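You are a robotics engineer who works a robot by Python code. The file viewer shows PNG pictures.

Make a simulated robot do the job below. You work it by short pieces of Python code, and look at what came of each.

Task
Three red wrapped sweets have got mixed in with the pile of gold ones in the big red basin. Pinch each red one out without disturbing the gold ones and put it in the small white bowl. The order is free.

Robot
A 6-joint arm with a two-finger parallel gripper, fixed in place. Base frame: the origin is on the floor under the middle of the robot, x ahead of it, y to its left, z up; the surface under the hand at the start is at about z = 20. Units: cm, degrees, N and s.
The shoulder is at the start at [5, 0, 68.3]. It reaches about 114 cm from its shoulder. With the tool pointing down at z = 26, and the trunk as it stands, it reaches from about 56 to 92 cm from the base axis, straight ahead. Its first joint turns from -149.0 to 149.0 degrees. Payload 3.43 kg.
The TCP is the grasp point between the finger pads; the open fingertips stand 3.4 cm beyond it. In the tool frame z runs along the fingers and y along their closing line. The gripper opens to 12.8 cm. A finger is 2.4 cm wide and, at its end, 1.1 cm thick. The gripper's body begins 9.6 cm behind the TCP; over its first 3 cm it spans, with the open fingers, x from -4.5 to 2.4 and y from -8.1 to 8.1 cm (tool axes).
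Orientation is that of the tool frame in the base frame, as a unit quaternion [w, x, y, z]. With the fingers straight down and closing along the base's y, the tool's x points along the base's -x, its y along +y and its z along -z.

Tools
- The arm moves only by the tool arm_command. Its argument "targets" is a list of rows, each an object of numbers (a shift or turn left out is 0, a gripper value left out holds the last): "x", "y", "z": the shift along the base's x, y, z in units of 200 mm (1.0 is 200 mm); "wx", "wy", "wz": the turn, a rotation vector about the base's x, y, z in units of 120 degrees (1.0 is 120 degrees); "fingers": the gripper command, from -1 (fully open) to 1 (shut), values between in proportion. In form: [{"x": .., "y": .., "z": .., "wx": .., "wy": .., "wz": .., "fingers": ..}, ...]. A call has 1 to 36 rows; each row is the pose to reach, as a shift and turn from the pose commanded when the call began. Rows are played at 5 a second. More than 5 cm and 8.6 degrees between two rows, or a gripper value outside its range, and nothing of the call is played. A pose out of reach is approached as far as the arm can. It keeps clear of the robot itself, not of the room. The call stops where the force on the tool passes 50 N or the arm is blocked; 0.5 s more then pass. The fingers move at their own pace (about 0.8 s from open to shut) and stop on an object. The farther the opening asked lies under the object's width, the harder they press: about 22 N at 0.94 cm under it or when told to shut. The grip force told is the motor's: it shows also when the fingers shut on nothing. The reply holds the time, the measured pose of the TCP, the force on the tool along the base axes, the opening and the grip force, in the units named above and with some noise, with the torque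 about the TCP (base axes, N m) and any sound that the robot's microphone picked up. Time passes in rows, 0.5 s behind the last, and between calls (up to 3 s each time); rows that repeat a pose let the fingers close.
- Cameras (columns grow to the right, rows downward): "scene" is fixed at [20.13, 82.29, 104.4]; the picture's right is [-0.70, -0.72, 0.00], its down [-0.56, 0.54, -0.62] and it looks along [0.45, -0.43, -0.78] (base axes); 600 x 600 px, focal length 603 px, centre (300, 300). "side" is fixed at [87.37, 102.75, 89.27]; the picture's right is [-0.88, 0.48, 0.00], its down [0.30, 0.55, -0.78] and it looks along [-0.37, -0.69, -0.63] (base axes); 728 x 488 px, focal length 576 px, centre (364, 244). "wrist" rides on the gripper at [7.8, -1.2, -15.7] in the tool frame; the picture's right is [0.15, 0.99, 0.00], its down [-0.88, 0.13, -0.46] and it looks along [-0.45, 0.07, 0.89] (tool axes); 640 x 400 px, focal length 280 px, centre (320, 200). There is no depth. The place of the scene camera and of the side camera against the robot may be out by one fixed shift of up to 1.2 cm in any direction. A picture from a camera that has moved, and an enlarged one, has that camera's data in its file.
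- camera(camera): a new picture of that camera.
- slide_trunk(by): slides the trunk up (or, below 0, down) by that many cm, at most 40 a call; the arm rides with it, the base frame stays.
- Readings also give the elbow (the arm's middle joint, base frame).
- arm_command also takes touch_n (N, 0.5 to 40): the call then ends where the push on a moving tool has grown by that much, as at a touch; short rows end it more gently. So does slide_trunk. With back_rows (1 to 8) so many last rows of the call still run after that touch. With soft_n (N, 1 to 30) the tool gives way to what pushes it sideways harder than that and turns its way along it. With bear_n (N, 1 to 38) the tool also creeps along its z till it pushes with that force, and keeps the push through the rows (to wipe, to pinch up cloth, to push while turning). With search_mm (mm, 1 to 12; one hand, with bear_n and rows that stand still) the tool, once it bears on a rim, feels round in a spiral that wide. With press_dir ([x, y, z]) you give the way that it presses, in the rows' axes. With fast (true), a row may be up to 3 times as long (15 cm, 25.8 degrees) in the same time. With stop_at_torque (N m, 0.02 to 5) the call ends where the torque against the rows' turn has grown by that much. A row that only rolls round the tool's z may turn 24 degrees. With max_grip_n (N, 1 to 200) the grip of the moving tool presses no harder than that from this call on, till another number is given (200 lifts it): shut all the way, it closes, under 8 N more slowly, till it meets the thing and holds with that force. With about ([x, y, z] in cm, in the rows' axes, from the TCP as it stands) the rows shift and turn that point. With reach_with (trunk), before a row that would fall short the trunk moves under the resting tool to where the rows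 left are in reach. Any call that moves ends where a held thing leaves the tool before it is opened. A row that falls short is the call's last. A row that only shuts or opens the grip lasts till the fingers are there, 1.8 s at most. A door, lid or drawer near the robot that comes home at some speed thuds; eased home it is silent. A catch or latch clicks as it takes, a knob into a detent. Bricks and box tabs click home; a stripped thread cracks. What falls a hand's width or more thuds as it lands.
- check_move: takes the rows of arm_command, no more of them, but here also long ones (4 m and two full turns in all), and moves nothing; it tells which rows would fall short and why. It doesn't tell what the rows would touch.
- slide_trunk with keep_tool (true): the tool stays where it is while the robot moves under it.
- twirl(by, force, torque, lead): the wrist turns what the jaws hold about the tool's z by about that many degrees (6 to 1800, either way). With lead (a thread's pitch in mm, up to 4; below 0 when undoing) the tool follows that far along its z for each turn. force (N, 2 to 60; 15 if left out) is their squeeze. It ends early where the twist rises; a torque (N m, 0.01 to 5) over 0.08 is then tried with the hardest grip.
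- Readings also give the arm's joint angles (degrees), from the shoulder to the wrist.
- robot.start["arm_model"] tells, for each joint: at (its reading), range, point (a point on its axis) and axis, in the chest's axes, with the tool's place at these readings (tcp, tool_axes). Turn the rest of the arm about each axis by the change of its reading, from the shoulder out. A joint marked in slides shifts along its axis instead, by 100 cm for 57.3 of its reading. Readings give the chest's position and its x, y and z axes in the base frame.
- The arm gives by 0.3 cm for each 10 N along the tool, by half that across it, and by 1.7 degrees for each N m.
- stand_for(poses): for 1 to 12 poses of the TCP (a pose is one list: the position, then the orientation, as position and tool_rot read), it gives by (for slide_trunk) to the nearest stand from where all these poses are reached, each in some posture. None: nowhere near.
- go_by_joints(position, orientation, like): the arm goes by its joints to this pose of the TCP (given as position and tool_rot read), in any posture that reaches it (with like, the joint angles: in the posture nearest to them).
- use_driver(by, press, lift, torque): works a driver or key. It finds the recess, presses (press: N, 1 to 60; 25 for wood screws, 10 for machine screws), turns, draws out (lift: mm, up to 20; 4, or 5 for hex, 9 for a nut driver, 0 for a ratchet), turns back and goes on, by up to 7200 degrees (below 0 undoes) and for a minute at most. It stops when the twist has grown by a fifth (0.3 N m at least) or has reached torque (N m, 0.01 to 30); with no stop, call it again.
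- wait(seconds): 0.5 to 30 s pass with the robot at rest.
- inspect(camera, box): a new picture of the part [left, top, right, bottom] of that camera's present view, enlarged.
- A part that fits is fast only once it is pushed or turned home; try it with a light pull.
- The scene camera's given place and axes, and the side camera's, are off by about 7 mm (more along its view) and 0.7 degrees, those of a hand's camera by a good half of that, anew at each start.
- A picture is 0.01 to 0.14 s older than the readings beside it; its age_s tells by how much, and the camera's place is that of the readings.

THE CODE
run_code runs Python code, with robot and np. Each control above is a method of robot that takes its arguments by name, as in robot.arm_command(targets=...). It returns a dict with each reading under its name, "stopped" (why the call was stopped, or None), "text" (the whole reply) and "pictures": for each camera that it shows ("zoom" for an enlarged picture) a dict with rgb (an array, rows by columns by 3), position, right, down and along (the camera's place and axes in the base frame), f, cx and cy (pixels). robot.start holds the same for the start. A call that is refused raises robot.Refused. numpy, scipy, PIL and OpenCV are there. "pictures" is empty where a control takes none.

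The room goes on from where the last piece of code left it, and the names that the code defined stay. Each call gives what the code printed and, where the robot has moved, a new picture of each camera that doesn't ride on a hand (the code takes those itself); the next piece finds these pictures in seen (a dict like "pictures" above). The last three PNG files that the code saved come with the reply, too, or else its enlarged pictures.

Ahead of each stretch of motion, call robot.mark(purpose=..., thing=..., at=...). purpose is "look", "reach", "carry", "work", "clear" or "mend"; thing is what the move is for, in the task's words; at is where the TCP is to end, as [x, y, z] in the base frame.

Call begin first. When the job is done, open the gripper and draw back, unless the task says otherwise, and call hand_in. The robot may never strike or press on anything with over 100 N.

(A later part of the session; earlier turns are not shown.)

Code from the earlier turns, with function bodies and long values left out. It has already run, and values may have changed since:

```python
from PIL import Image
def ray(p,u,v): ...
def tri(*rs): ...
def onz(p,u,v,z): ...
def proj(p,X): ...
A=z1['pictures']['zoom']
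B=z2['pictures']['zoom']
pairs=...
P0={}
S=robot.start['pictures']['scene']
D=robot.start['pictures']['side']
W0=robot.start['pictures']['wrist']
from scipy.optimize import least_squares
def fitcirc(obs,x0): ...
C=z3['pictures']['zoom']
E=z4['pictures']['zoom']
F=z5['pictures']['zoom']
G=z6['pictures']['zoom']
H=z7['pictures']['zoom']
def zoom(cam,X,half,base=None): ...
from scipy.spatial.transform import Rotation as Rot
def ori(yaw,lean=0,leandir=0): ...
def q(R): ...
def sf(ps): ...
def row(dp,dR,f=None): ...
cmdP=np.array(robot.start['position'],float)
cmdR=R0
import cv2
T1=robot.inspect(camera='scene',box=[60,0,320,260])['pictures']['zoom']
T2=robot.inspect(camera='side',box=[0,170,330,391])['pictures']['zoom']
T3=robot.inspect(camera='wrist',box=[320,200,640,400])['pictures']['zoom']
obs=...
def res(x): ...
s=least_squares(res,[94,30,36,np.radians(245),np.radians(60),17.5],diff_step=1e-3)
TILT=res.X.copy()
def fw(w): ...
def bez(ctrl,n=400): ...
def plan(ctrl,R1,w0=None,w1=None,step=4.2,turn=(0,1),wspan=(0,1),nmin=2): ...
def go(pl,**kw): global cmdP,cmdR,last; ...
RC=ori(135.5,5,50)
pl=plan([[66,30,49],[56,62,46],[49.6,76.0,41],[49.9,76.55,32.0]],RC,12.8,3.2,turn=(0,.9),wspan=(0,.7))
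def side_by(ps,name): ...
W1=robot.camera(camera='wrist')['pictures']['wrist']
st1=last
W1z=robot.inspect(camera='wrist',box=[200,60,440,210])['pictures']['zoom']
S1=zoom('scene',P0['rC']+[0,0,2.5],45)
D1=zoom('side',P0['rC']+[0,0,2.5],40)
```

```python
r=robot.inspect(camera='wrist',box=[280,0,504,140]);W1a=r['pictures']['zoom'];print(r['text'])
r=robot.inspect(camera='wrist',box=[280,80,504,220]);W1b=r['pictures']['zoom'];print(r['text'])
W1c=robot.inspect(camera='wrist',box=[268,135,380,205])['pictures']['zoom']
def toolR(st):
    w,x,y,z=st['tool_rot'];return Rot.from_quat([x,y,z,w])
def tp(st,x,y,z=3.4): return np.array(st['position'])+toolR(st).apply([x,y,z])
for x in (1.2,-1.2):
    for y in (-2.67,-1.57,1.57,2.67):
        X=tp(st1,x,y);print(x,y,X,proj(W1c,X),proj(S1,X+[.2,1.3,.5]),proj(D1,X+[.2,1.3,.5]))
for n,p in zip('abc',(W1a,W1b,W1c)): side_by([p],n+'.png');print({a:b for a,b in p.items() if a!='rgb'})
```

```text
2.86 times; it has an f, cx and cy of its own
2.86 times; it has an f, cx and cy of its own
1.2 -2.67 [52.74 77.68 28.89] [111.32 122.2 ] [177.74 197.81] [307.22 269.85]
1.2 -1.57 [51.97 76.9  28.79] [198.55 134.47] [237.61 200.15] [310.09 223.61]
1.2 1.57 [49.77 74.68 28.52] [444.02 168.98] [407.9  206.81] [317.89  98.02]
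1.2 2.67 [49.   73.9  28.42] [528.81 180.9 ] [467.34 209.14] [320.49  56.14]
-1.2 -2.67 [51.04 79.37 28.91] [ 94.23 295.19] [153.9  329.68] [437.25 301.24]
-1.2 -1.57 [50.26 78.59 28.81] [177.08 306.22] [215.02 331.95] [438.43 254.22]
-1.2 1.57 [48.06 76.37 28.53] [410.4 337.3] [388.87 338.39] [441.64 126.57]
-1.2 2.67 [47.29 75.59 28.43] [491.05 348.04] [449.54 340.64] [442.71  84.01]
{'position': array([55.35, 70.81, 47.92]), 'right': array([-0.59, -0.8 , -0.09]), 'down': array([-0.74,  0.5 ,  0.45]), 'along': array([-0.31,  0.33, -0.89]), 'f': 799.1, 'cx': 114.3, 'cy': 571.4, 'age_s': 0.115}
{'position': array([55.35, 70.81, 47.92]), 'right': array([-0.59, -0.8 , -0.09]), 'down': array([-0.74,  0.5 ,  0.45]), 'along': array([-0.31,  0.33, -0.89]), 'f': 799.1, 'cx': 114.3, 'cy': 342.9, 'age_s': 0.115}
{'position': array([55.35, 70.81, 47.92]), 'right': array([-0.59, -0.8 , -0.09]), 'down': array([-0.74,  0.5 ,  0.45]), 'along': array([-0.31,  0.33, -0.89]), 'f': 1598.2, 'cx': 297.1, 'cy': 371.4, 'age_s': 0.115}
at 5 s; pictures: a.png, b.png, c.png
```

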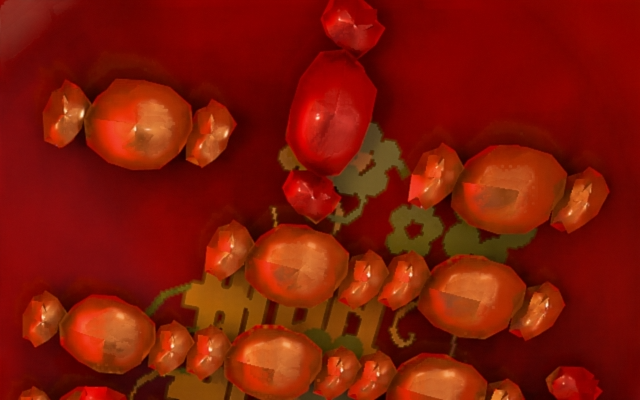

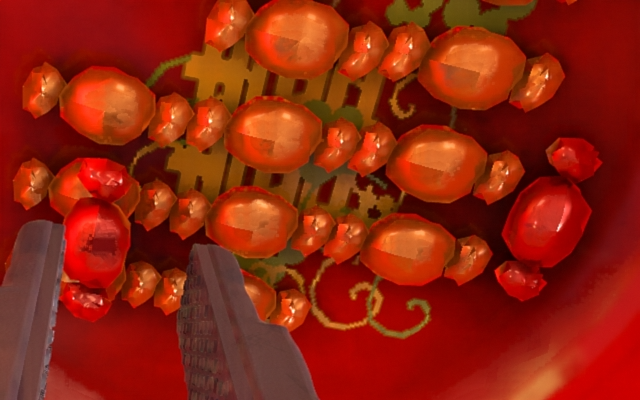

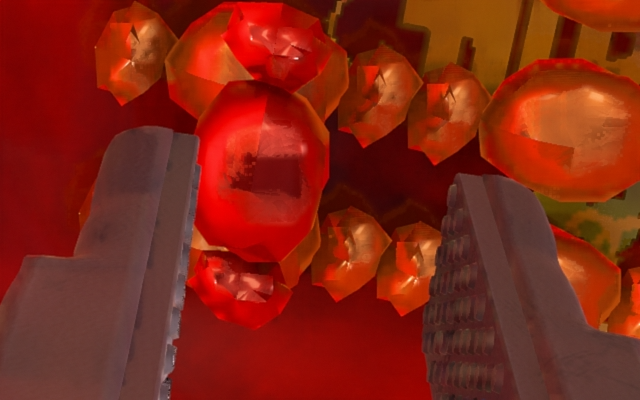

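```python
def adj(p,c):
    M=np.array([p['right'],p['down'],p['along']],float).T
    M2=M@Rot.from_rotvec(np.radians(c[3:6])).as_matrix()
    o=dict(p);o['position']=np.array(p['position'])+M@c[:3];o['right'],o['down'],o['along']=M2.T
    return o
OB=[] # cam idx, pic, name, uv, sigma_cm
for k,(a,b) in pairs.items():
    if k=='g11':continue
    OB+= [(0,A,k,a,.05),(1,B,k,b,.05)]
for k,uv in {'rA':(332,113),'rA1':(353,24),'rA2':(311,195),'g1':(138,124),'g2':(509,189),'g3':(297,264),'g4':(472,296),'g5':(107,334),'g1e':(211,133),'g2e':(436,176)}.items(): OB.append((2,W1a,k,uv,.05))
for k,uv in {'g6':(274,134),'g7':(437,164),'g8':(252,222),'g9':(408,248),'rB':(547,221),'rB1':(574,159),'rB2':(520,279)}.items(): OB.append((2,W1b,k,uv,.05))
for k,uv in {'rC':(260,172),'rC1':(277,45),'rC2':(241,287)}.items(): OB.append((2,W1c,k,uv,.05))
st0=robot.start
KN=[(0,F,tp(st0,-1.15,-6.4),(362,338),.12),(0,F,tp(st0,1.15,-6.4),(418,363),.12),(1,G,tp(st0,-1.15,-6.4),(306,311),.12),(1,G,tp(st0,1.15,-6.4),(367,300),.12),
(0,F,tp(st0,-1.2,7.4),(104,507),.15),(0,F,tp(st0,1.2,7.4),(163,537),.15),(1,G,tp(st0,-1.2,7.4),(405,454),.15),(1,G,tp(st0,1.2,7.4),(471,441),.15),
(2,H,tp(st0,1.15,-6.4),(111,98),.06),(2,H,tp(st0,-1.15,-6.4),(110,158),.08),(2,H,tp(st0,1.15,6.4),(463,151),.06),(2,H,tp(st0,-1.15,6.4),(447,202),.08),
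(2,W1c,tp(st1,1.15,-1.63),(199,136),.04),(2,W1c,tp(st1,1.15,1.63),(457,173),.04),
(0,S1,tp(st1,-1.15,-1.63),(246,354),.05),(0,S1,tp(st1,-1.15,1.63),(431,360),.05),
(1,D1,tp(st1,1.15,1.63),(296,103),.06),(1,D1,tp(st1,1.22,-2.62),(277,277),.07),(1,D1,tp(st1,-1.22,-2.62),(411,308),.07)]
def solve():
    global CAL,PT
    names=sorted({o[2] for o in OB})
    def err(c,p,X,uv):
        o,d=ray(adj(p,c),*uv);return np.cross(X-o,d)
    def res(x):
        c=x[:18].reshape(3,6);P=dict(zip(names,x[18:].reshape(-1,3)));r=[]
        for i,p,k,uv,s in OB:r+=list(err(c[i],p,P[k],uv)/s)
        for i,p,X,uv,s in KN:r+=list(err(c[i],p,X,uv)/s)
        r+=list(c[0]/[.8,.8,1,.5,.5,.5])+list(c[1]/[.8,.8,1,.5,.5,.5])+list(c[2]/[.25,.25,.35,.3,.3,.3])
        return np.array(r)
    s=least_squares(res,np.r_[np.zeros(18),np.concatenate([P0[k] for k in names])])
    CAL=s.x[:18].reshape(3,6);PT=dict(zip(names,s.x[18:].reshape(-1,3)))
    sd=np.sqrt(np.diag(np.linalg.inv(s.jac.T@s.jac)))[18:].reshape(-1,3)
    print(CAL,np.sqrt(np.mean(s.fun**2)));print(np.linalg.norm(s.fun[3*len(OB):-18].reshape(-1,3),axis=1))
    for k,e in zip(names,sd):print(k,PT[k],UV(PT[k]),e)
def UV(X): return np.array([(X[0]+X[1])/2**.5,(X[0]-X[1])/2**.5,X[2]])
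def XY(u,v,z): return np.array([(u+v)/2**.5,(u-v)/2**.5,z])
solve()
BOWL=fitcirc([(adj(C,CAL[0]),[(114,272),(300,142),(489,275),(310,405),(160,187),(440,187),(170,365),(440,357)]),(adj(E,CAL[1]),[(563,180),(400,76),(280,349),(160,178),(500,283),(260,107),(520,110),(400,335)]),(adj(H,CAL[2]),[(580,170),(520,115),(431,195),(560,128),(570,205),(447,230)])],[76,25,26,5]);print(BOWL)
```

```text
[[ 0.3  -0.21  0.99  0.17  0.25  0.6 ]
 [ 0.3  -0.58  1.08 -0.08 -0.32 -0.24]
 [-0.17  0.01 -0.16 -0.03  0.12 -0.12]] 0.3715070273025087
[0.36 0.36 0.38 0.38 0.24 0.23 0.46 0.52 0.86 0.61 2.1  2.03 1.97 0.35
 1.01 0.78 0.3  0.84 0.12]
g1 [57.24 71.42 24.24] [ 90.98 -10.03  24.24] [0.04 0.04 0.1 ]
g10 [46.13 75.58 24.31] [ 86.06 -20.82  24.31] [0.05 0.05 0.1 ]
g1e [55.91 70.01 24.24] [89.03 -9.97 24.24] [0.04 0.04 0.1 ]
g2 [50.31 64.48 24.26] [ 81.17 -10.02  24.26] [0.04 0.05 0.1 ]
g2e [51.67 65.85 24.26] [ 83.1  -10.03  24.26] [0.04 0.05 0.1 ]
g3 [51.87 69.84 24.3 ] [ 86.06 -12.7   24.3 ] [0.04 0.04 0.1 ]
g4 [48.42 66.38 24.32] [ 81.18 -12.7   24.32] [0.04 0.05 0.1 ]
g5 [53.41 75.21 24.32] [ 90.94 -15.41  24.32] [0.04 0.04 0.09]
g6 [49.93 71.73 24.24] [ 86.03 -15.41  24.24] [0.04 0.04 0.09]
g7 [46.53 68.35 24.31] [ 81.23 -15.42  24.31] [0.05 0.04 0.1 ]
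g8 [48.05 73.66 24.34] [ 86.07 -18.11  24.34] [0.04 0.04 0.09]
g9 [44.64 70.2  24.27] [ 81.2  -18.08  24.27] [0.05 0.04 0.1 ]
rA [54.52 67.28 24.24] [86.13 -9.03 24.24] [0.04 0.04 0.1 ]
rA1 [55.85 65.93 24.19] [86.11 -7.13 24.19] [0.04 0.05 0.1 ]
rA2 [53.18 68.64 24.22] [ 86.14 -10.93  24.22] [0.04 0.04 0.1 ]
rB [43.12 66.49 24.19] [ 77.5  -16.52  24.19] [0.05 0.05 0.1 ]
rB1 [44.48 65.11 24.2 ] [ 77.49 -14.59  24.2 ] [0.05 0.05 0.1 ]
rB2 [41.79 67.87 24.2 ] [ 77.54 -18.44  24.2 ] [0.05 0.05 0.1 ]
rC [50.59 77.55 25.91] [ 90.61 -19.06  25.91] [0.04 0.04 0.08]
rC1 [51.99 76.19 25.94] [ 90.63 -17.12  25.94] [0.04 0.04 0.08]
rC2 [49.25 78.88 25.9 ] [ 90.61 -20.95  25.9 ] [0.04 0.04 0.08]
(array([76.66, 23.78, 25.62,  5.74]), array([ 0.1 ,  0.03, -0.04,  0.02,  0.07, -0.07,  0.02, -0.18,  0.18,
        0.13, -0.02, -0.07,  0.02, -0.09,  0.14,  0.03, -0.14, -0.01,
        0.06, -0.07, -0.08, -0.04]))
at 5 s; pictures: none, as the robot has not moved
```

```python
r=robot.camera(camera='wrist');print(r['text'],r.keys())
GC=PT['rC']-RC.apply([0,0,3.4-0.52]);print(GC,cmdP)
robot.mark(purpose='reach',thing='red sweet on top of the gold pile',at=GC.tolist())
pl=plan([GC+[0,0,1.8],GC+[0,0,1.0],GC],RC,step=0.9);print(pl[1])
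go(pl,touch_n=4)
def look(X,tag='',hs=35,hd=30):
    w=robot.inspect(camera='wrist',box=[256,125,400,215])['pictures']['zoom']
    s=zoom('scene',X,hs);d=zoom('side',X,hd)
    for n,p in zip('abc',(w,s,d)): side_by([p],n+'.png')
    return w,s,d
st2=last;W2,S2,D2=look(P0['rC'])
print(proj(adj(W2,CAL[2]),PT['rC']))
```

```text
taken dict_keys(['stopped', 'text', 'taken', 'pictures'])
[50.43 77.35 28.78] [49.9  76.55 32.  ]
[[49.98 76.67 31.79]
 [50.12 76.88 31.35]
 [50.29 77.15 30.66]
 [50.4  77.31 29.92]
 [50.43 77.35 29.35]
 [50.43 77.35 28.97]
 [50.43 77.35 28.78]]
time: 7.0
position: [50.45, 77.46, 28.72]
tool_rot: [-0.041, 0.924, -0.381, 0.014]
ft_force: [0.0, -0.9, 0.6]
moment: [-0.03, -0.02, -0.02]
width: 3.14
grip_force: 0.1
joint angles: [-59.9, 80.2, 0.0, 21.1, -1.0, -75.3, -75.1]
elbow: [43.79, 67.23, 54.88]
joints allow a turn about the tool's z of: [240.0, -90.0]
trunk travel left (down, up): [-15.8, 55.2]
chest position: [-0.04, 0.01, 68.28]
chest axes: [[1.0, 0.0003, 0.0001], [-0.0003, 1.0, -0.0001], [-0.0001, 0.0001, 1.0]]
[291.18 241.08]
at 7 s; pictures: scene, side, a.png, b.png, c.png
```

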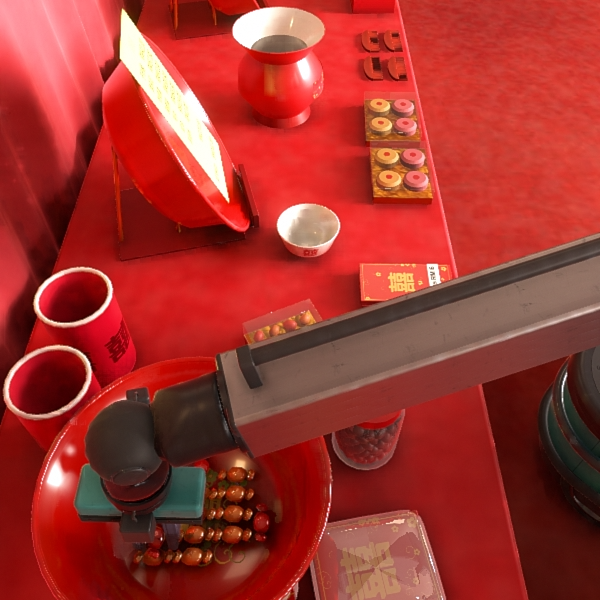

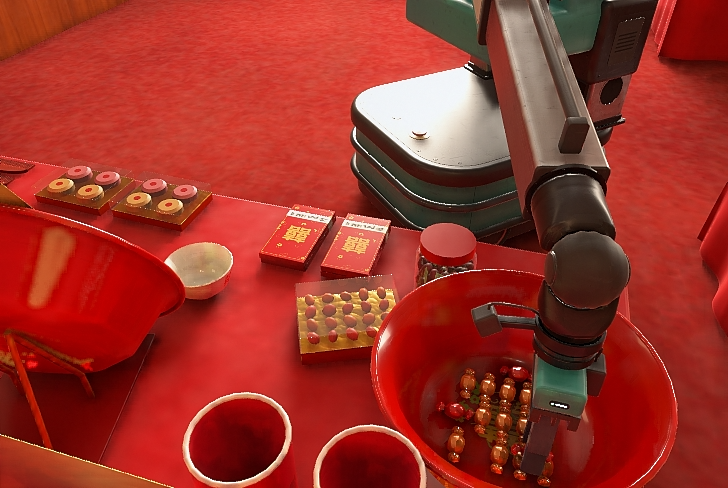

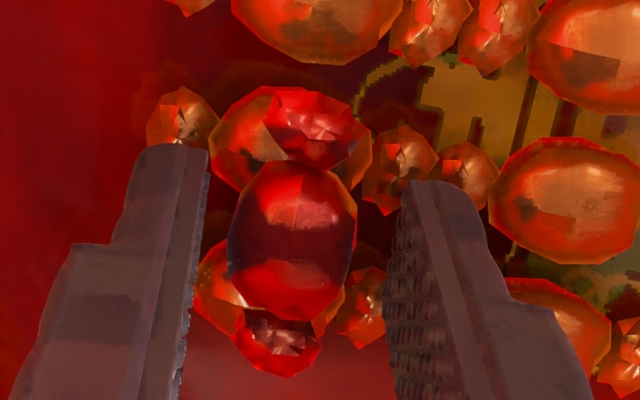

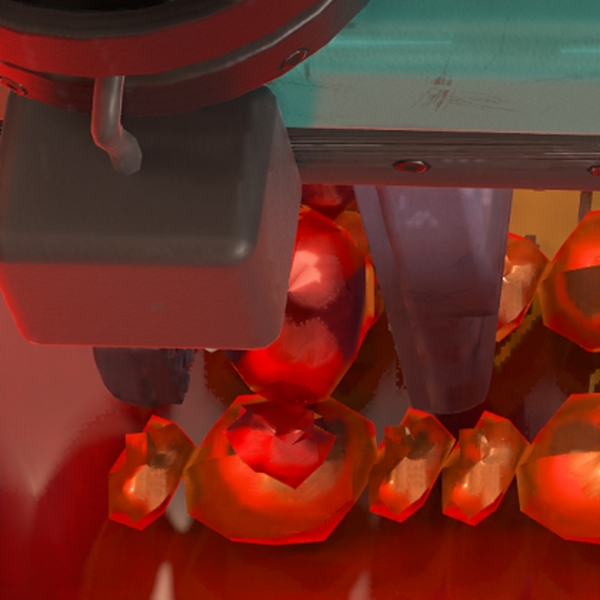

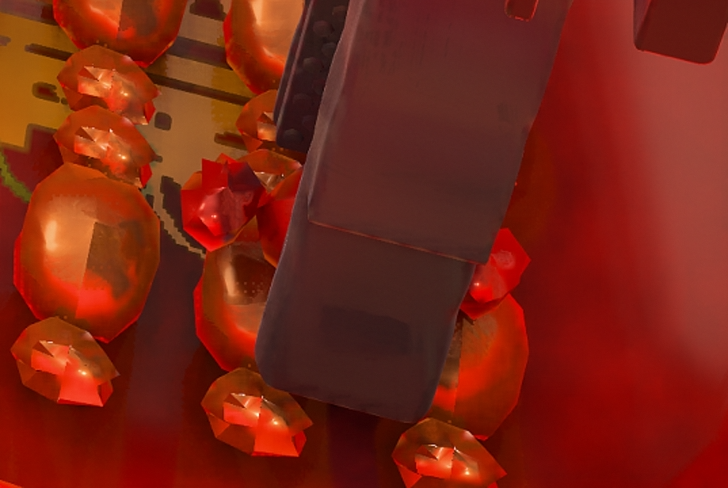

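```python
last=robot.arm_command(targets=[{'fingers':1}],max_grip_n=7);print(last['text'])
st3=last;W3,S3,D3=look(P0['rC'])
```

```text
time: 8.3
position: [50.43, 77.47, 28.7]
tool_rot: [-0.041, 0.926, -0.376, 0.014]
ft_force: [-0.1, 0.4, -0.3]
mean force: [-0.05, 0.2, 0.33]
moment: [0.0, 0.02, -0.01]
width: 2.16
grip_force: 6.2
joint angles: [-59.9, 80.2, 0.0, 21.1, -1.0, -75.3, -75.7]
elbow: [43.79, 67.23, 54.88]
joints allow a turn about the tool's z of: [240.0, -90.0]
trunk travel left (down, up): [-15.8, 55.2]
chest position: [-0.04, -0.0, 68.28]
chest axes: [[1.0, 0.0003, 0.0001], [-0.0003, 1.0, -0.0001], [-0.0001, 0.0001, 1.0]]
at 8 s; pictures: scene, side, a.png, b.png, c.png
```

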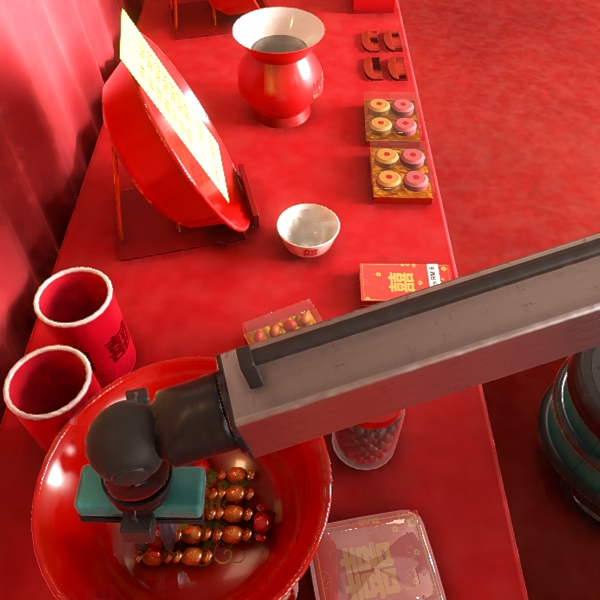

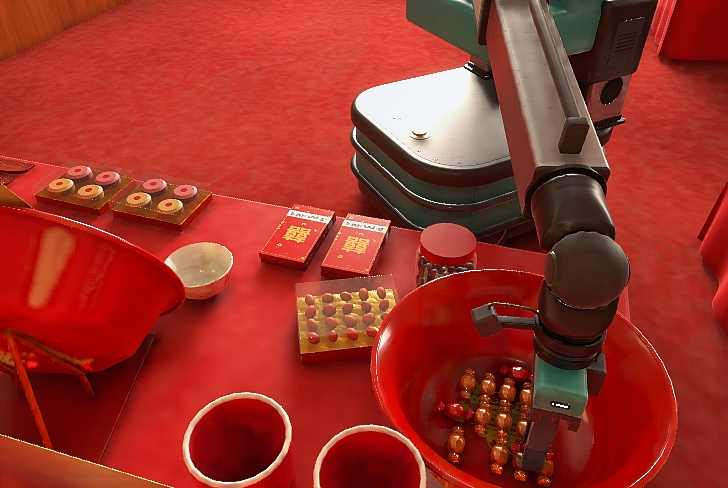

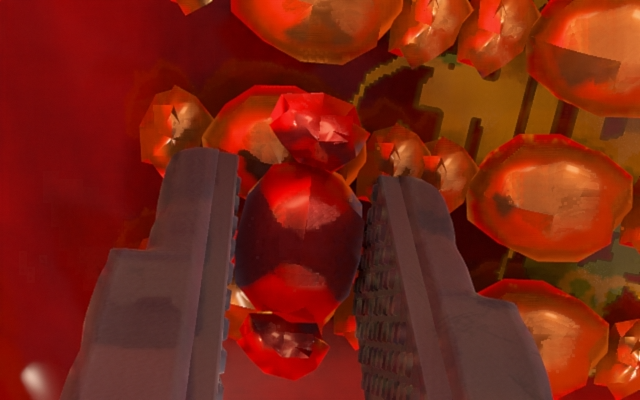

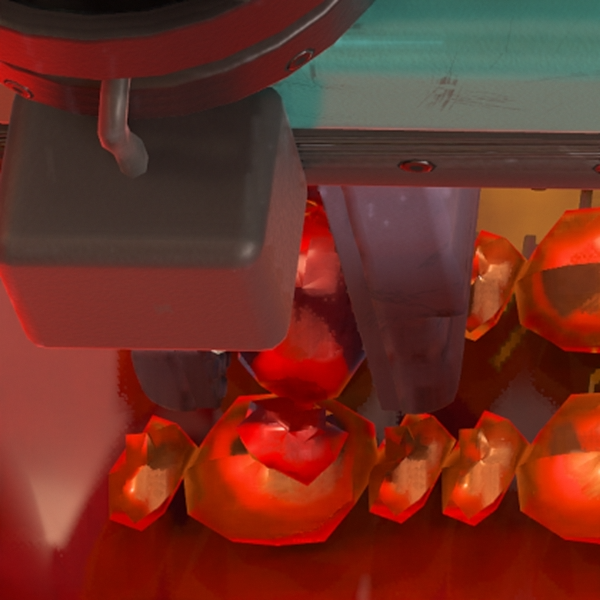

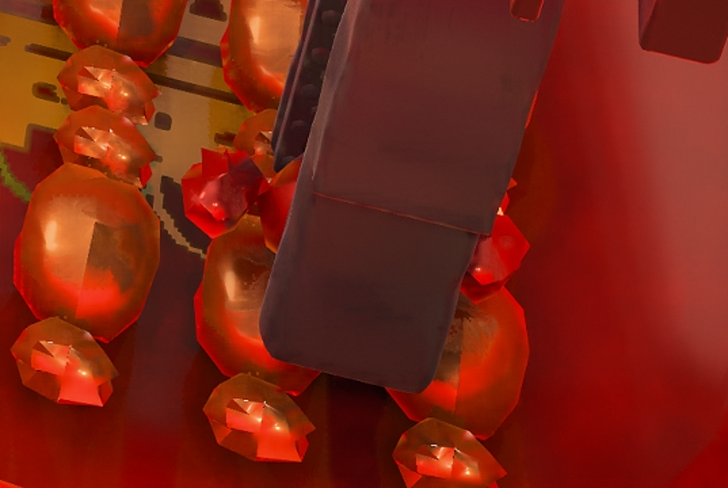

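```python
Cc=adj(C,CAL[0]);Ec=adj(E,CAL[1])
for z in (20.4,20.8,21.2,21.6): print(z,UV(onz(Cc,305,322,z))-UV(BOWL[0][:3]),UV(onz(Cc,305,343,z))-UV(BOWL[0][:3]))
BC=BOWL[0][:3].copy()
RB=ori(135)
tgt=BC+XY(0.6,0,0);tgt[2]=27.0
robot.mark(purpose='carry',thing='first red sweet to the small white bowl',at=[tgt[0],tgt[1],25.0])
p=cmdP.copy()
pl=plan([p+[0,0,3],p+[0,0,8],[52.5,69,44],[62,48,45],[74,28,41],tgt+[0,0,7],tgt],RB,turn=(0.1,.8))
rows,P,R1=pl
pl=([row([0,0,.4],Rot.identity())]+rows,P,R1)
print(P);print(robot.check_move(targets=pl[0])['text'])
go(pl)
st4=last
W4=robot.inspect(camera='wrist',box=[200,85,440,235])['pictures']['zoom'];S4=robot.inspect(camera='scene',box=[258,180,358,280])['pictures']['zoom']
A4=robot.inspect(camera='scene',box=[120,430,290,600])['pictures']['zoom']
for n,p in zip('abc',(W4,S4,A4)): side_by([p],n+'.png')
```

```text
20.4 [-0.1   2.95 -5.22] [-0.1   1.99 -5.22]
20.8 [-0.1   2.54 -4.82] [-0.09  1.6  -4.82]
21.2 [-0.09  2.14 -4.42] [-0.08  1.2  -4.42]
21.6 [-0.08  1.74 -4.02] [-0.08  0.8  -4.02]
[[50.43 77.35 30.11]
 [50.47 77.21 32.76]
 [50.75 76.06 36.55]
 [51.41 73.59 39.58]
 [52.44 70.37 41.66]
 [53.76 66.85 42.98]
 [55.25 63.23 43.74]
 [56.84 59.6  44.17]
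 [58.52 55.98 44.36]
 [60.26 52.4  44.37]
 [62.06 48.84 44.21]
 [63.93 45.33 43.91]
 [65.85 41.87 43.44]
 [67.82 38.46 42.79]
 [69.81 35.12 41.9 ]
 [71.81 31.89 40.68]
 [73.76 28.88 38.95]
 [75.47 26.38 36.38]
 [76.59 24.85 32.9 ]
 [76.98 24.34 29.98]
 [77.08 24.22 28.  ]
 [77.09 24.2  27.  ]]
every row is in reach
time: 13.3
position: [77.01, 24.35, 27.03]
tool_rot: [-0.001, 0.924, -0.382, 0.001]
ft_force: [0.3, 0.3, -0.2]
moment: [-0.02, -0.01, 0.03]
width: 2.16
grip_force: 6.3
joint angles: [-18.7, 77.6, 0.0, 14.8, -0.1, -77.5, -116.4]
elbow: [67.71, 21.24, 53.7]
joints allow a turn about the tool's z of: [280.0, -50.0]
trunk travel left (down, up): [-15.8, 55.2]
chest position: [-0.03, -0.0, 68.28]
chest axes: [[1.0, 0.0002, 0.0001], [-0.0002, 1.0, 0.0], [-0.0001, 0.0, 1.0]]
at 13 s; pictures: scene, side, a.png, b.png, c.png
```

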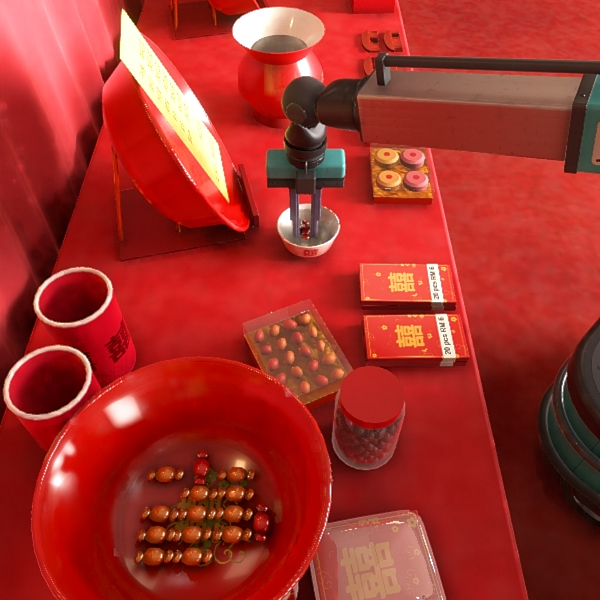

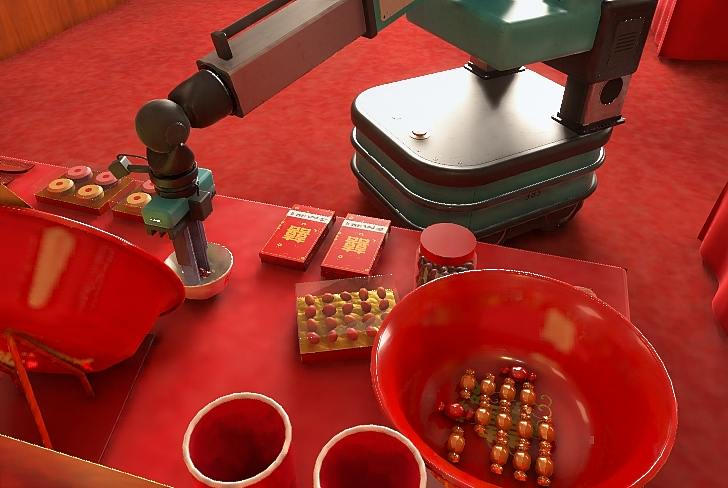

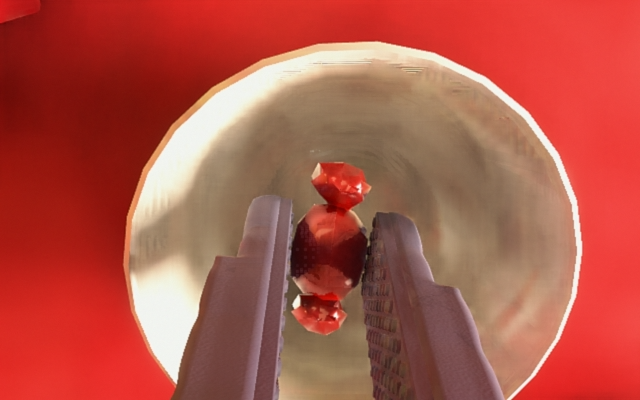

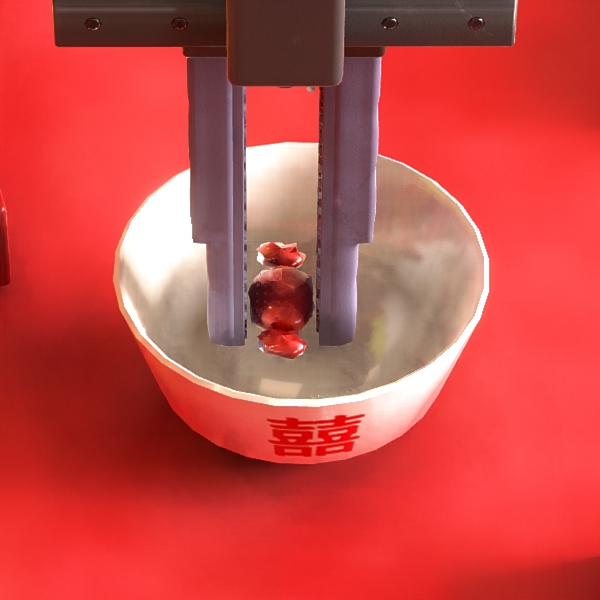

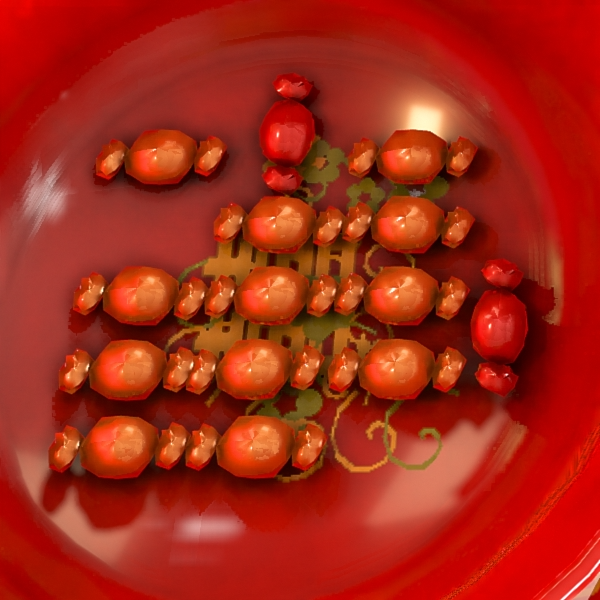

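```python
t=cmdP.copy();t[2]=24.9
go(plan([t],RB,step=0.45),touch_n=2.5)
W5=robot.inspect(camera='wrist',box=[200,85,440,235])['pictures']['zoom'];S5=robot.inspect(camera='scene',box=[258,180,358,280])['pictures']['zoom']
# overlay circles on basin floor
Ac=adj(A4,CAL[0]);B4=robot.inspect(camera='side',box=[425,348,575,488])['pictures']['zoom'];Bc=adj(B4,CAL[1]);W1k=adj(W1,CAL[2])
rim=fitcirc([(adj(S,CAL[0]),[(190,356),(332,480),(32,520),(100,390),(55,440),(310,565),(50,590)]),(adj(D,CAL[1]),[(500,269),(371,365),(677,410),(420,286),(600,298),(400,440),(660,465),(650,346)]),(W1k,[(19,10),(35,110),(70,195),(108,248),(600,351),(635,330)])],[50,72,35,18]);print(rim,UV(rim[0]))
ims=[]
for p in (Ac,Bc,W1k):
    im=p['rgb'].copy()
    for rr in (10,11,12):
        for a in np.radians(np.arange(0,360,6)):
            u,v=proj(p,[rim[0][0]+rr*np.cos(a),rim[0][1]+rr*np.sin(a),23.45]);cv2.circle(im,(int(u),int(v)),1,(0,255,255),-1)
    ims.append({'rgb':im})
side_by([W5,S5],'a.png');side_by(ims[:2],'b.png');side_by(ims[2:],'c.png')
```

```text
time: 15.3
position: [77.03, 24.28, 25.11]
tool_rot: [0.0, 0.924, -0.382, 0.002]
ft_force: [0.0, 0.2, 0.0]
moment: [-0.01, -0.02, 0.01]
width: 2.16
grip_force: 5.7
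joint angles: [-18.7, 76.2, 0.0, 15.0, -0.1, -76.0, -116.4]
elbow: [67.51, 21.32, 51.88]
joints allow a turn about the tool's z of: [280.0, -50.0]
trunk travel left (down, up): [-15.8, 55.2]
chest position: [-0.03, -0.0, 68.28]
chest axes: [[1.0, 0.0001, 0.0], [-0.0001, 1.0, 0.0], [0.0, 0.0, 1.0]]
(array([49.99, 71.72, 35.5 , 17.29]), array([ 0.05,  0.1 , -0.13, -0.05, -0.14,  0.23,  0.09, -0.07, -0.08,
       -0.04, -0.08,  0.2 ,  0.02, -0.11, -0.31,  0.08,  0.19,  0.19,
       -0.05,  0.11, -0.19])) [ 86.06 -15.36  35.5 ]
at 15 s; pictures: scene, side, a.png, b.png, c.png
```

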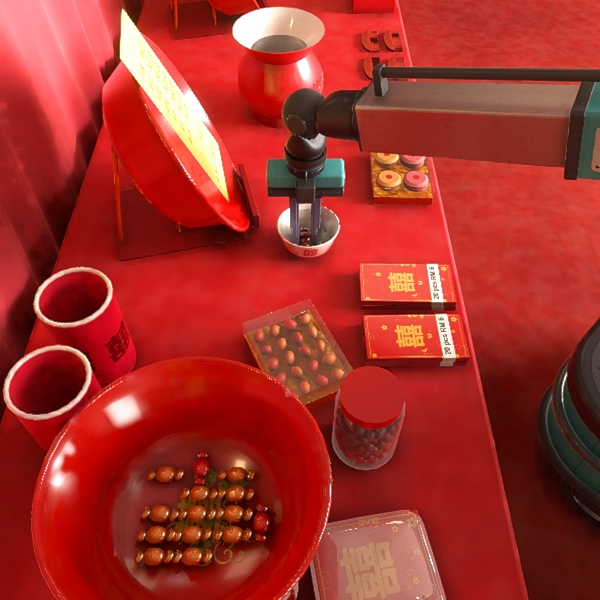

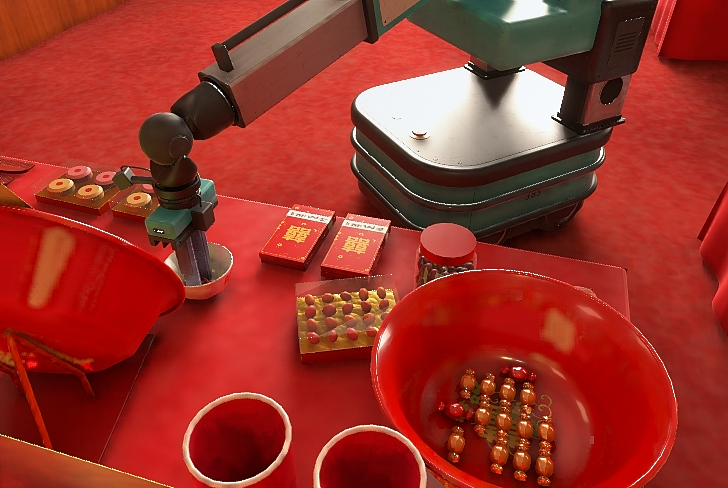

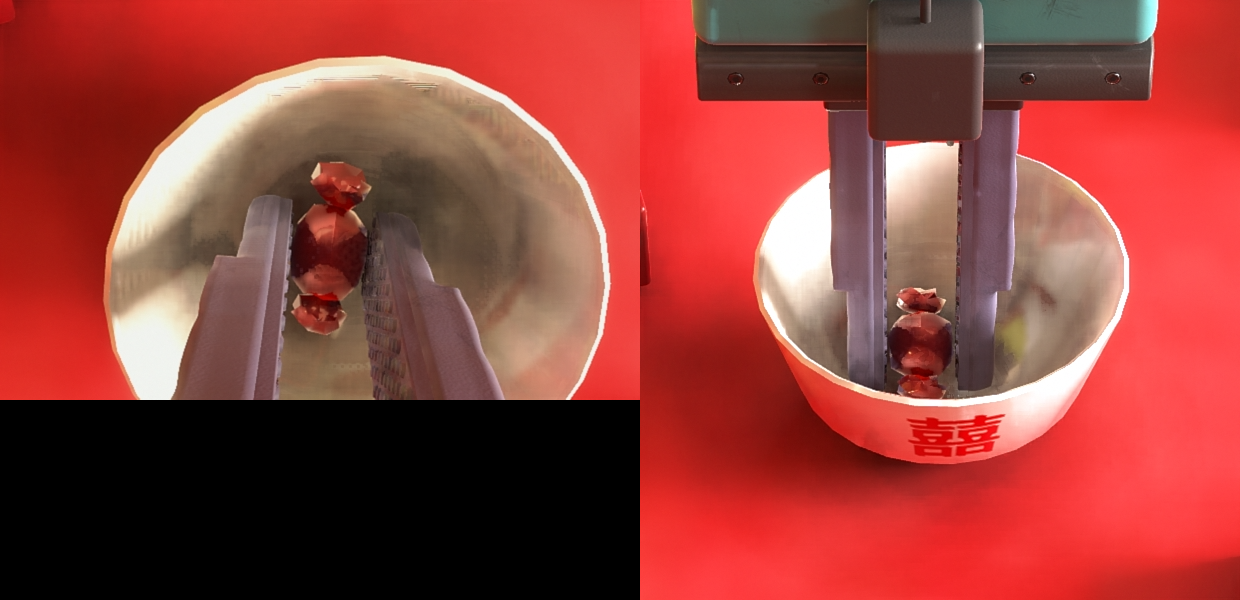

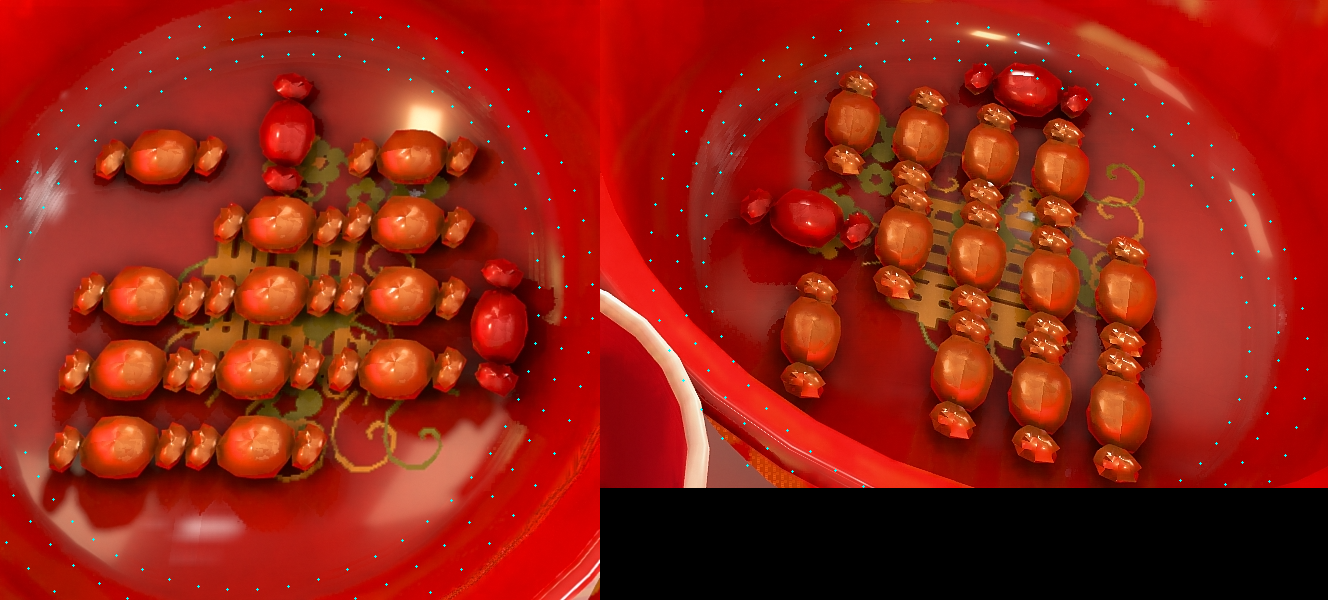

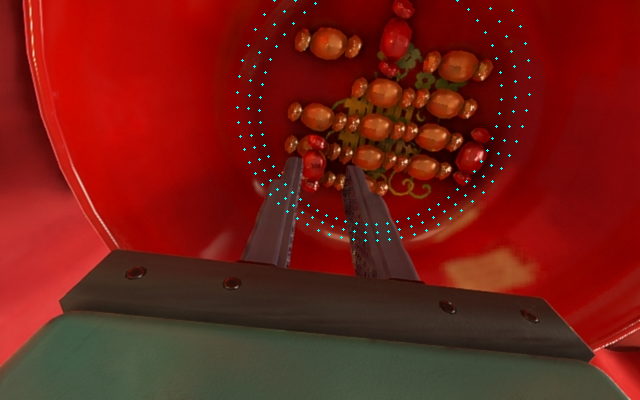

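```python
robot.mark(purpose='clear',thing='first red sweet in the small white bowl',at=cmdP.tolist())
last=robot.arm_command(targets=[{'fingers':fw(2.9)}]);print(last['text'])
Wr=robot.inspect(camera='wrist',box=[200,85,440,235])['pictures']['zoom']
assert last['width']>2.6
GA=XY(86.11,-7.62,27.2)
robot.mark(purpose='reach',thing='second red sweet',at=GA.tolist())
p=cmdP.copy();hv=GA+[0,0,2.4]
pl=plan([p+[0,0,8],[74,28,41],[63,47,45.5],[56.2,64.5,45],hv+[0,0,6],hv],RB)
print(pl[1]);go(pl)
st6=last;W6,S6,D6=look(P0['rA'])
side_by([Wr,W6],'a.png')
print(UV(last['position']),proj(adj(W6,CAL[2]),PT['rA']))
```

```text
time: 16.1
position: [77.02, 24.28, 25.07]
tool_rot: [0.0, 0.924, -0.382, 0.002]
ft_force: [0.2, 0.2, -0.8]
mean force: [0.17, -0.05, -0.35]
moment: [0.0, -0.02, -0.01]
width: 2.89
grip_force: 0.1
joint angles: [-18.7, 76.1, 0.0, 15.0, -0.1, -76.0, -116.4]
elbow: [67.51, 21.32, 51.88]
joints allow a turn about the tool's z of: [280.0, -50.0]
trunk travel left (down, up): [-15.8, 55.2]
chest position: [-0.03, -0.0, 68.28]
chest axes: [[1.0, 0.0001, 0.0001], [-0.0001, 1.0, 0.0], [-0.0001, 0.0, 1.0]]
[[77.07 24.22 26.29]
 [76.92 24.41 29.05]
 [76.31 25.23 33.08]
 [75.07 26.97 36.63]
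 [73.32 29.62 39.3 ]
 [71.36 32.77 41.17]
 [69.36 36.17 42.51]
 [67.37 39.69 43.49]
 [65.44 43.31 44.2 ]
 [63.58 47.   44.69]
 [61.82 50.77 44.97]
 [60.16 54.58 44.93]
 [58.59 58.39 44.35]
 [57.19 61.96 42.78]
 [56.18 64.54 39.74]
 [55.69 65.81 35.82]
 [55.54 66.18 32.72]
 [55.5  66.27 30.64]
 [55.5  66.28 29.6 ]]
time: 20.3
position: [55.56, 66.29, 29.62]
tool_rot: [0.0, 0.924, -0.382, 0.002]
ft_force: [0.4, -0.1, 0.2]
moment: [0.05, 0.02, -0.01]
width: 2.89
grip_force: 0.1
joint angles: [-52.7, 80.4, 0.0, 18.6, -0.2, -80.4, -82.4]
elbow: [49.58, 58.41, 55.9]
joints allow a turn about the tool's z of: [250.0, -90.0]
trunk travel left (down, up): [-15.8, 55.2]
chest position: [-0.04, -0.0, 68.28]
chest axes: [[1.0, 0.0001, 0.0001], [-0.0001, 1.0, 0.0], [-0.0001, 0.0, 1.0]]
[86.16 -7.59 29.62] [269.56 269.53]
at 20 s; pictures: scene, side, b.png, c.png, a.png
```

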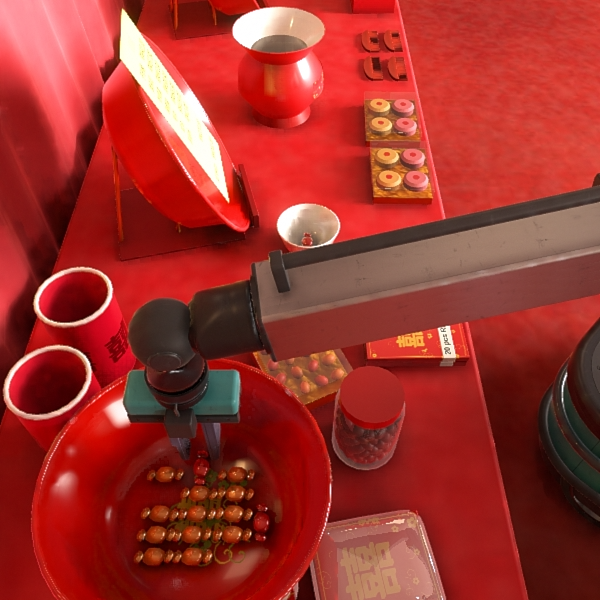

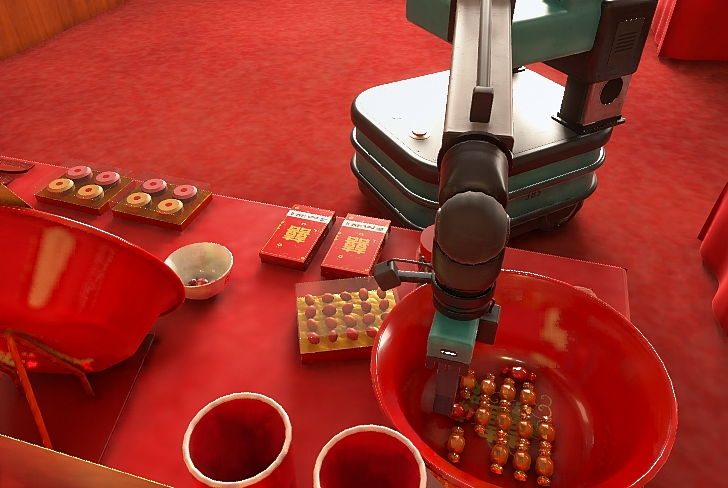

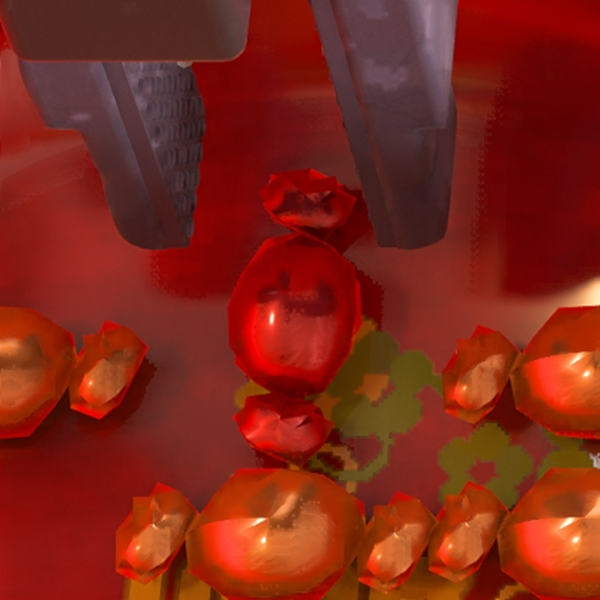

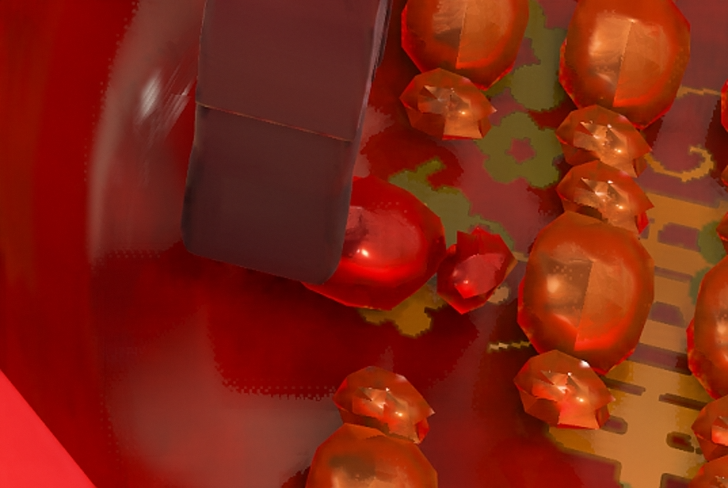

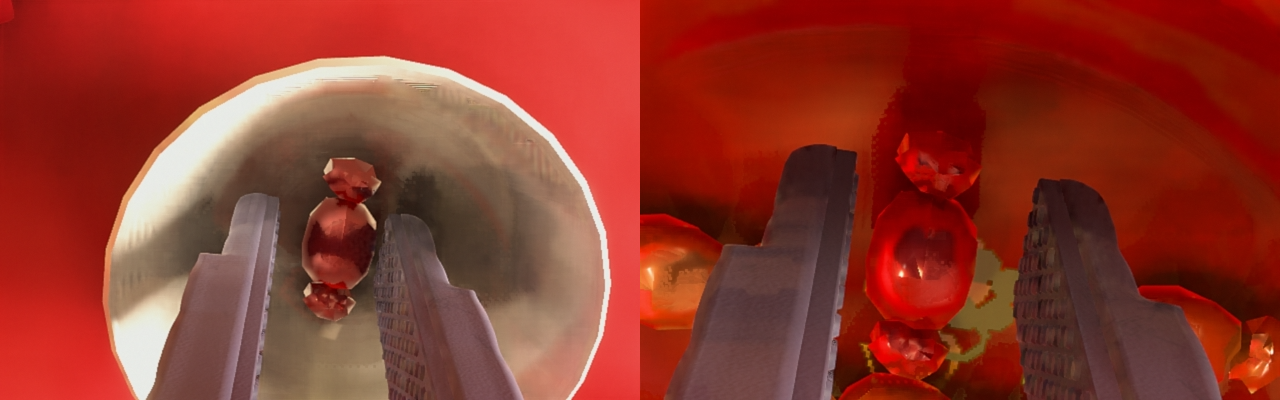

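```python
def local(p,ci,st,marks):
    pc=adj(p,CAL[ci]);d=np.mean([np.array(uv)-proj(pc,tp(st,*t)) for t,uv in marks],axis=0)
    print('cam',ci,'px offset',d);pc['cx']+=d[0];pc['cy']+=d[1];return pc
s_=local(S6,0,st6,[((-1.15,-1.5),(188,247)),((-1.15,1.5),(378,247))])
d_=local(D6,1,st6,[((1.22,-2.5),(180,254)),((-1.22,-2.5),(335,286))])
w_=local(W6,2,st6,[((1.15,-1.5),(217,151)),((1.15,1.5),(399,178))])
for k,a,b,c in [('rA',(294,313),(361,240),(282,261)),('rA1',(310,201),None,(299,162)),('rA2',(284,428),(476,269),(270,348)),('g1e',(108,370),(385,404),None),('g2e',(480,374),(448,104),None),('g3',(277,537),(586,293),None)]:
    x,e=tri(*[ray(p,*uv) for p,uv in ((s_,a),(d_,b),(w_,c)) if uv]);print(k,UV(x),UV(PT[k]),np.round(e,2))
print(UV(st6['position']),UV(cmdP))
def tcp_from(w):
    M=np.array([w['right'],w['down'],w['along']]).T;M0=np.array([W0['right'],W0['down'],W0['along']]).T
    return np.array(w['position'])+M@M0.T@(np.array(st0['position'])-W0['position'])
print(UV(tcp_from(W6)),tcp_from(W1c),st1['position'],tcp_from(W2),st2['position'])
```

```text
cam 0 px offset [4.53 4.22]
cam 1 px offset [ 8.74 -1.09]
cam 2 px offset [19.41 -9.55]
rA [86.24 -9.01 24.3 ] [86.13 -9.03 24.24] [0.03 0.03 0.03]
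rA1 [86.19 -7.08 24.27] [86.11 -7.13 24.19] [0.04 0.04]
rA2 [ 86.2  -10.89  24.24] [ 86.14 -10.93  24.22] [0.03 0.04 0.03]
g1e [89.1  -9.9  24.21] [89.03 -9.97 24.24] [0.04 0.04]
g2e [83.12 -9.94 24.18] [ 83.1  -10.03  24.26] [0.04 0.04]
g3 [ 86.1  -12.63  24.16] [ 86.06 -12.7   24.3 ] [0.02 0.02]
[86.16 -7.59 29.62] [86.11 -7.62 29.6 ]
[85.96 -7.39 29.61] [49.97 76.46 32.26] [49.82, 76.41, 32.05] [50.42 77.33 28.81] [50.45, 77.46, 28.72]
at 20 s; pictures: none, as the robot has not moved
```

```python
GA=cmdP+XY(0.03,0.12,-2.45)
robot.mark(purpose='reach',thing='second red sweet',at=GA.tolist())
go(plan([GA+[0,0,1.6],GA],RB,step=0.5),touch_n=3)
st7=last;W7,S7,D7=look(P0['rA']);print(UV(last['position']))
```

```text
time: 22.3
position: [55.68, 66.18, 27.03]
tool_rot: [0.0, 0.924, -0.382, 0.002]
ft_force: [-0.1, 0.4, -0.3]
moment: [-0.01, -0.03, 0.02]
width: 2.89
grip_force: 0.1
joint angles: [-52.7, 78.8, 0.0, 18.9, -0.2, -78.7, -82.4]
elbow: [49.31, 58.43, 53.74]
joints allow a turn about the tool's z of: [250.0, -90.0]
trunk travel left (down, up): [-15.8, 55.2]
chest position: [-0.04, 0.01, 68.28]
chest axes: [[1.0, 0.0001, 0.0001], [-0.0001, 1.0, -0.0001], [-0.0001, 0.0001, 1.0]]
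[86.17 -7.42 27.03]
at 22 s; pictures: scene, side, a.png, b.png, c.png
```

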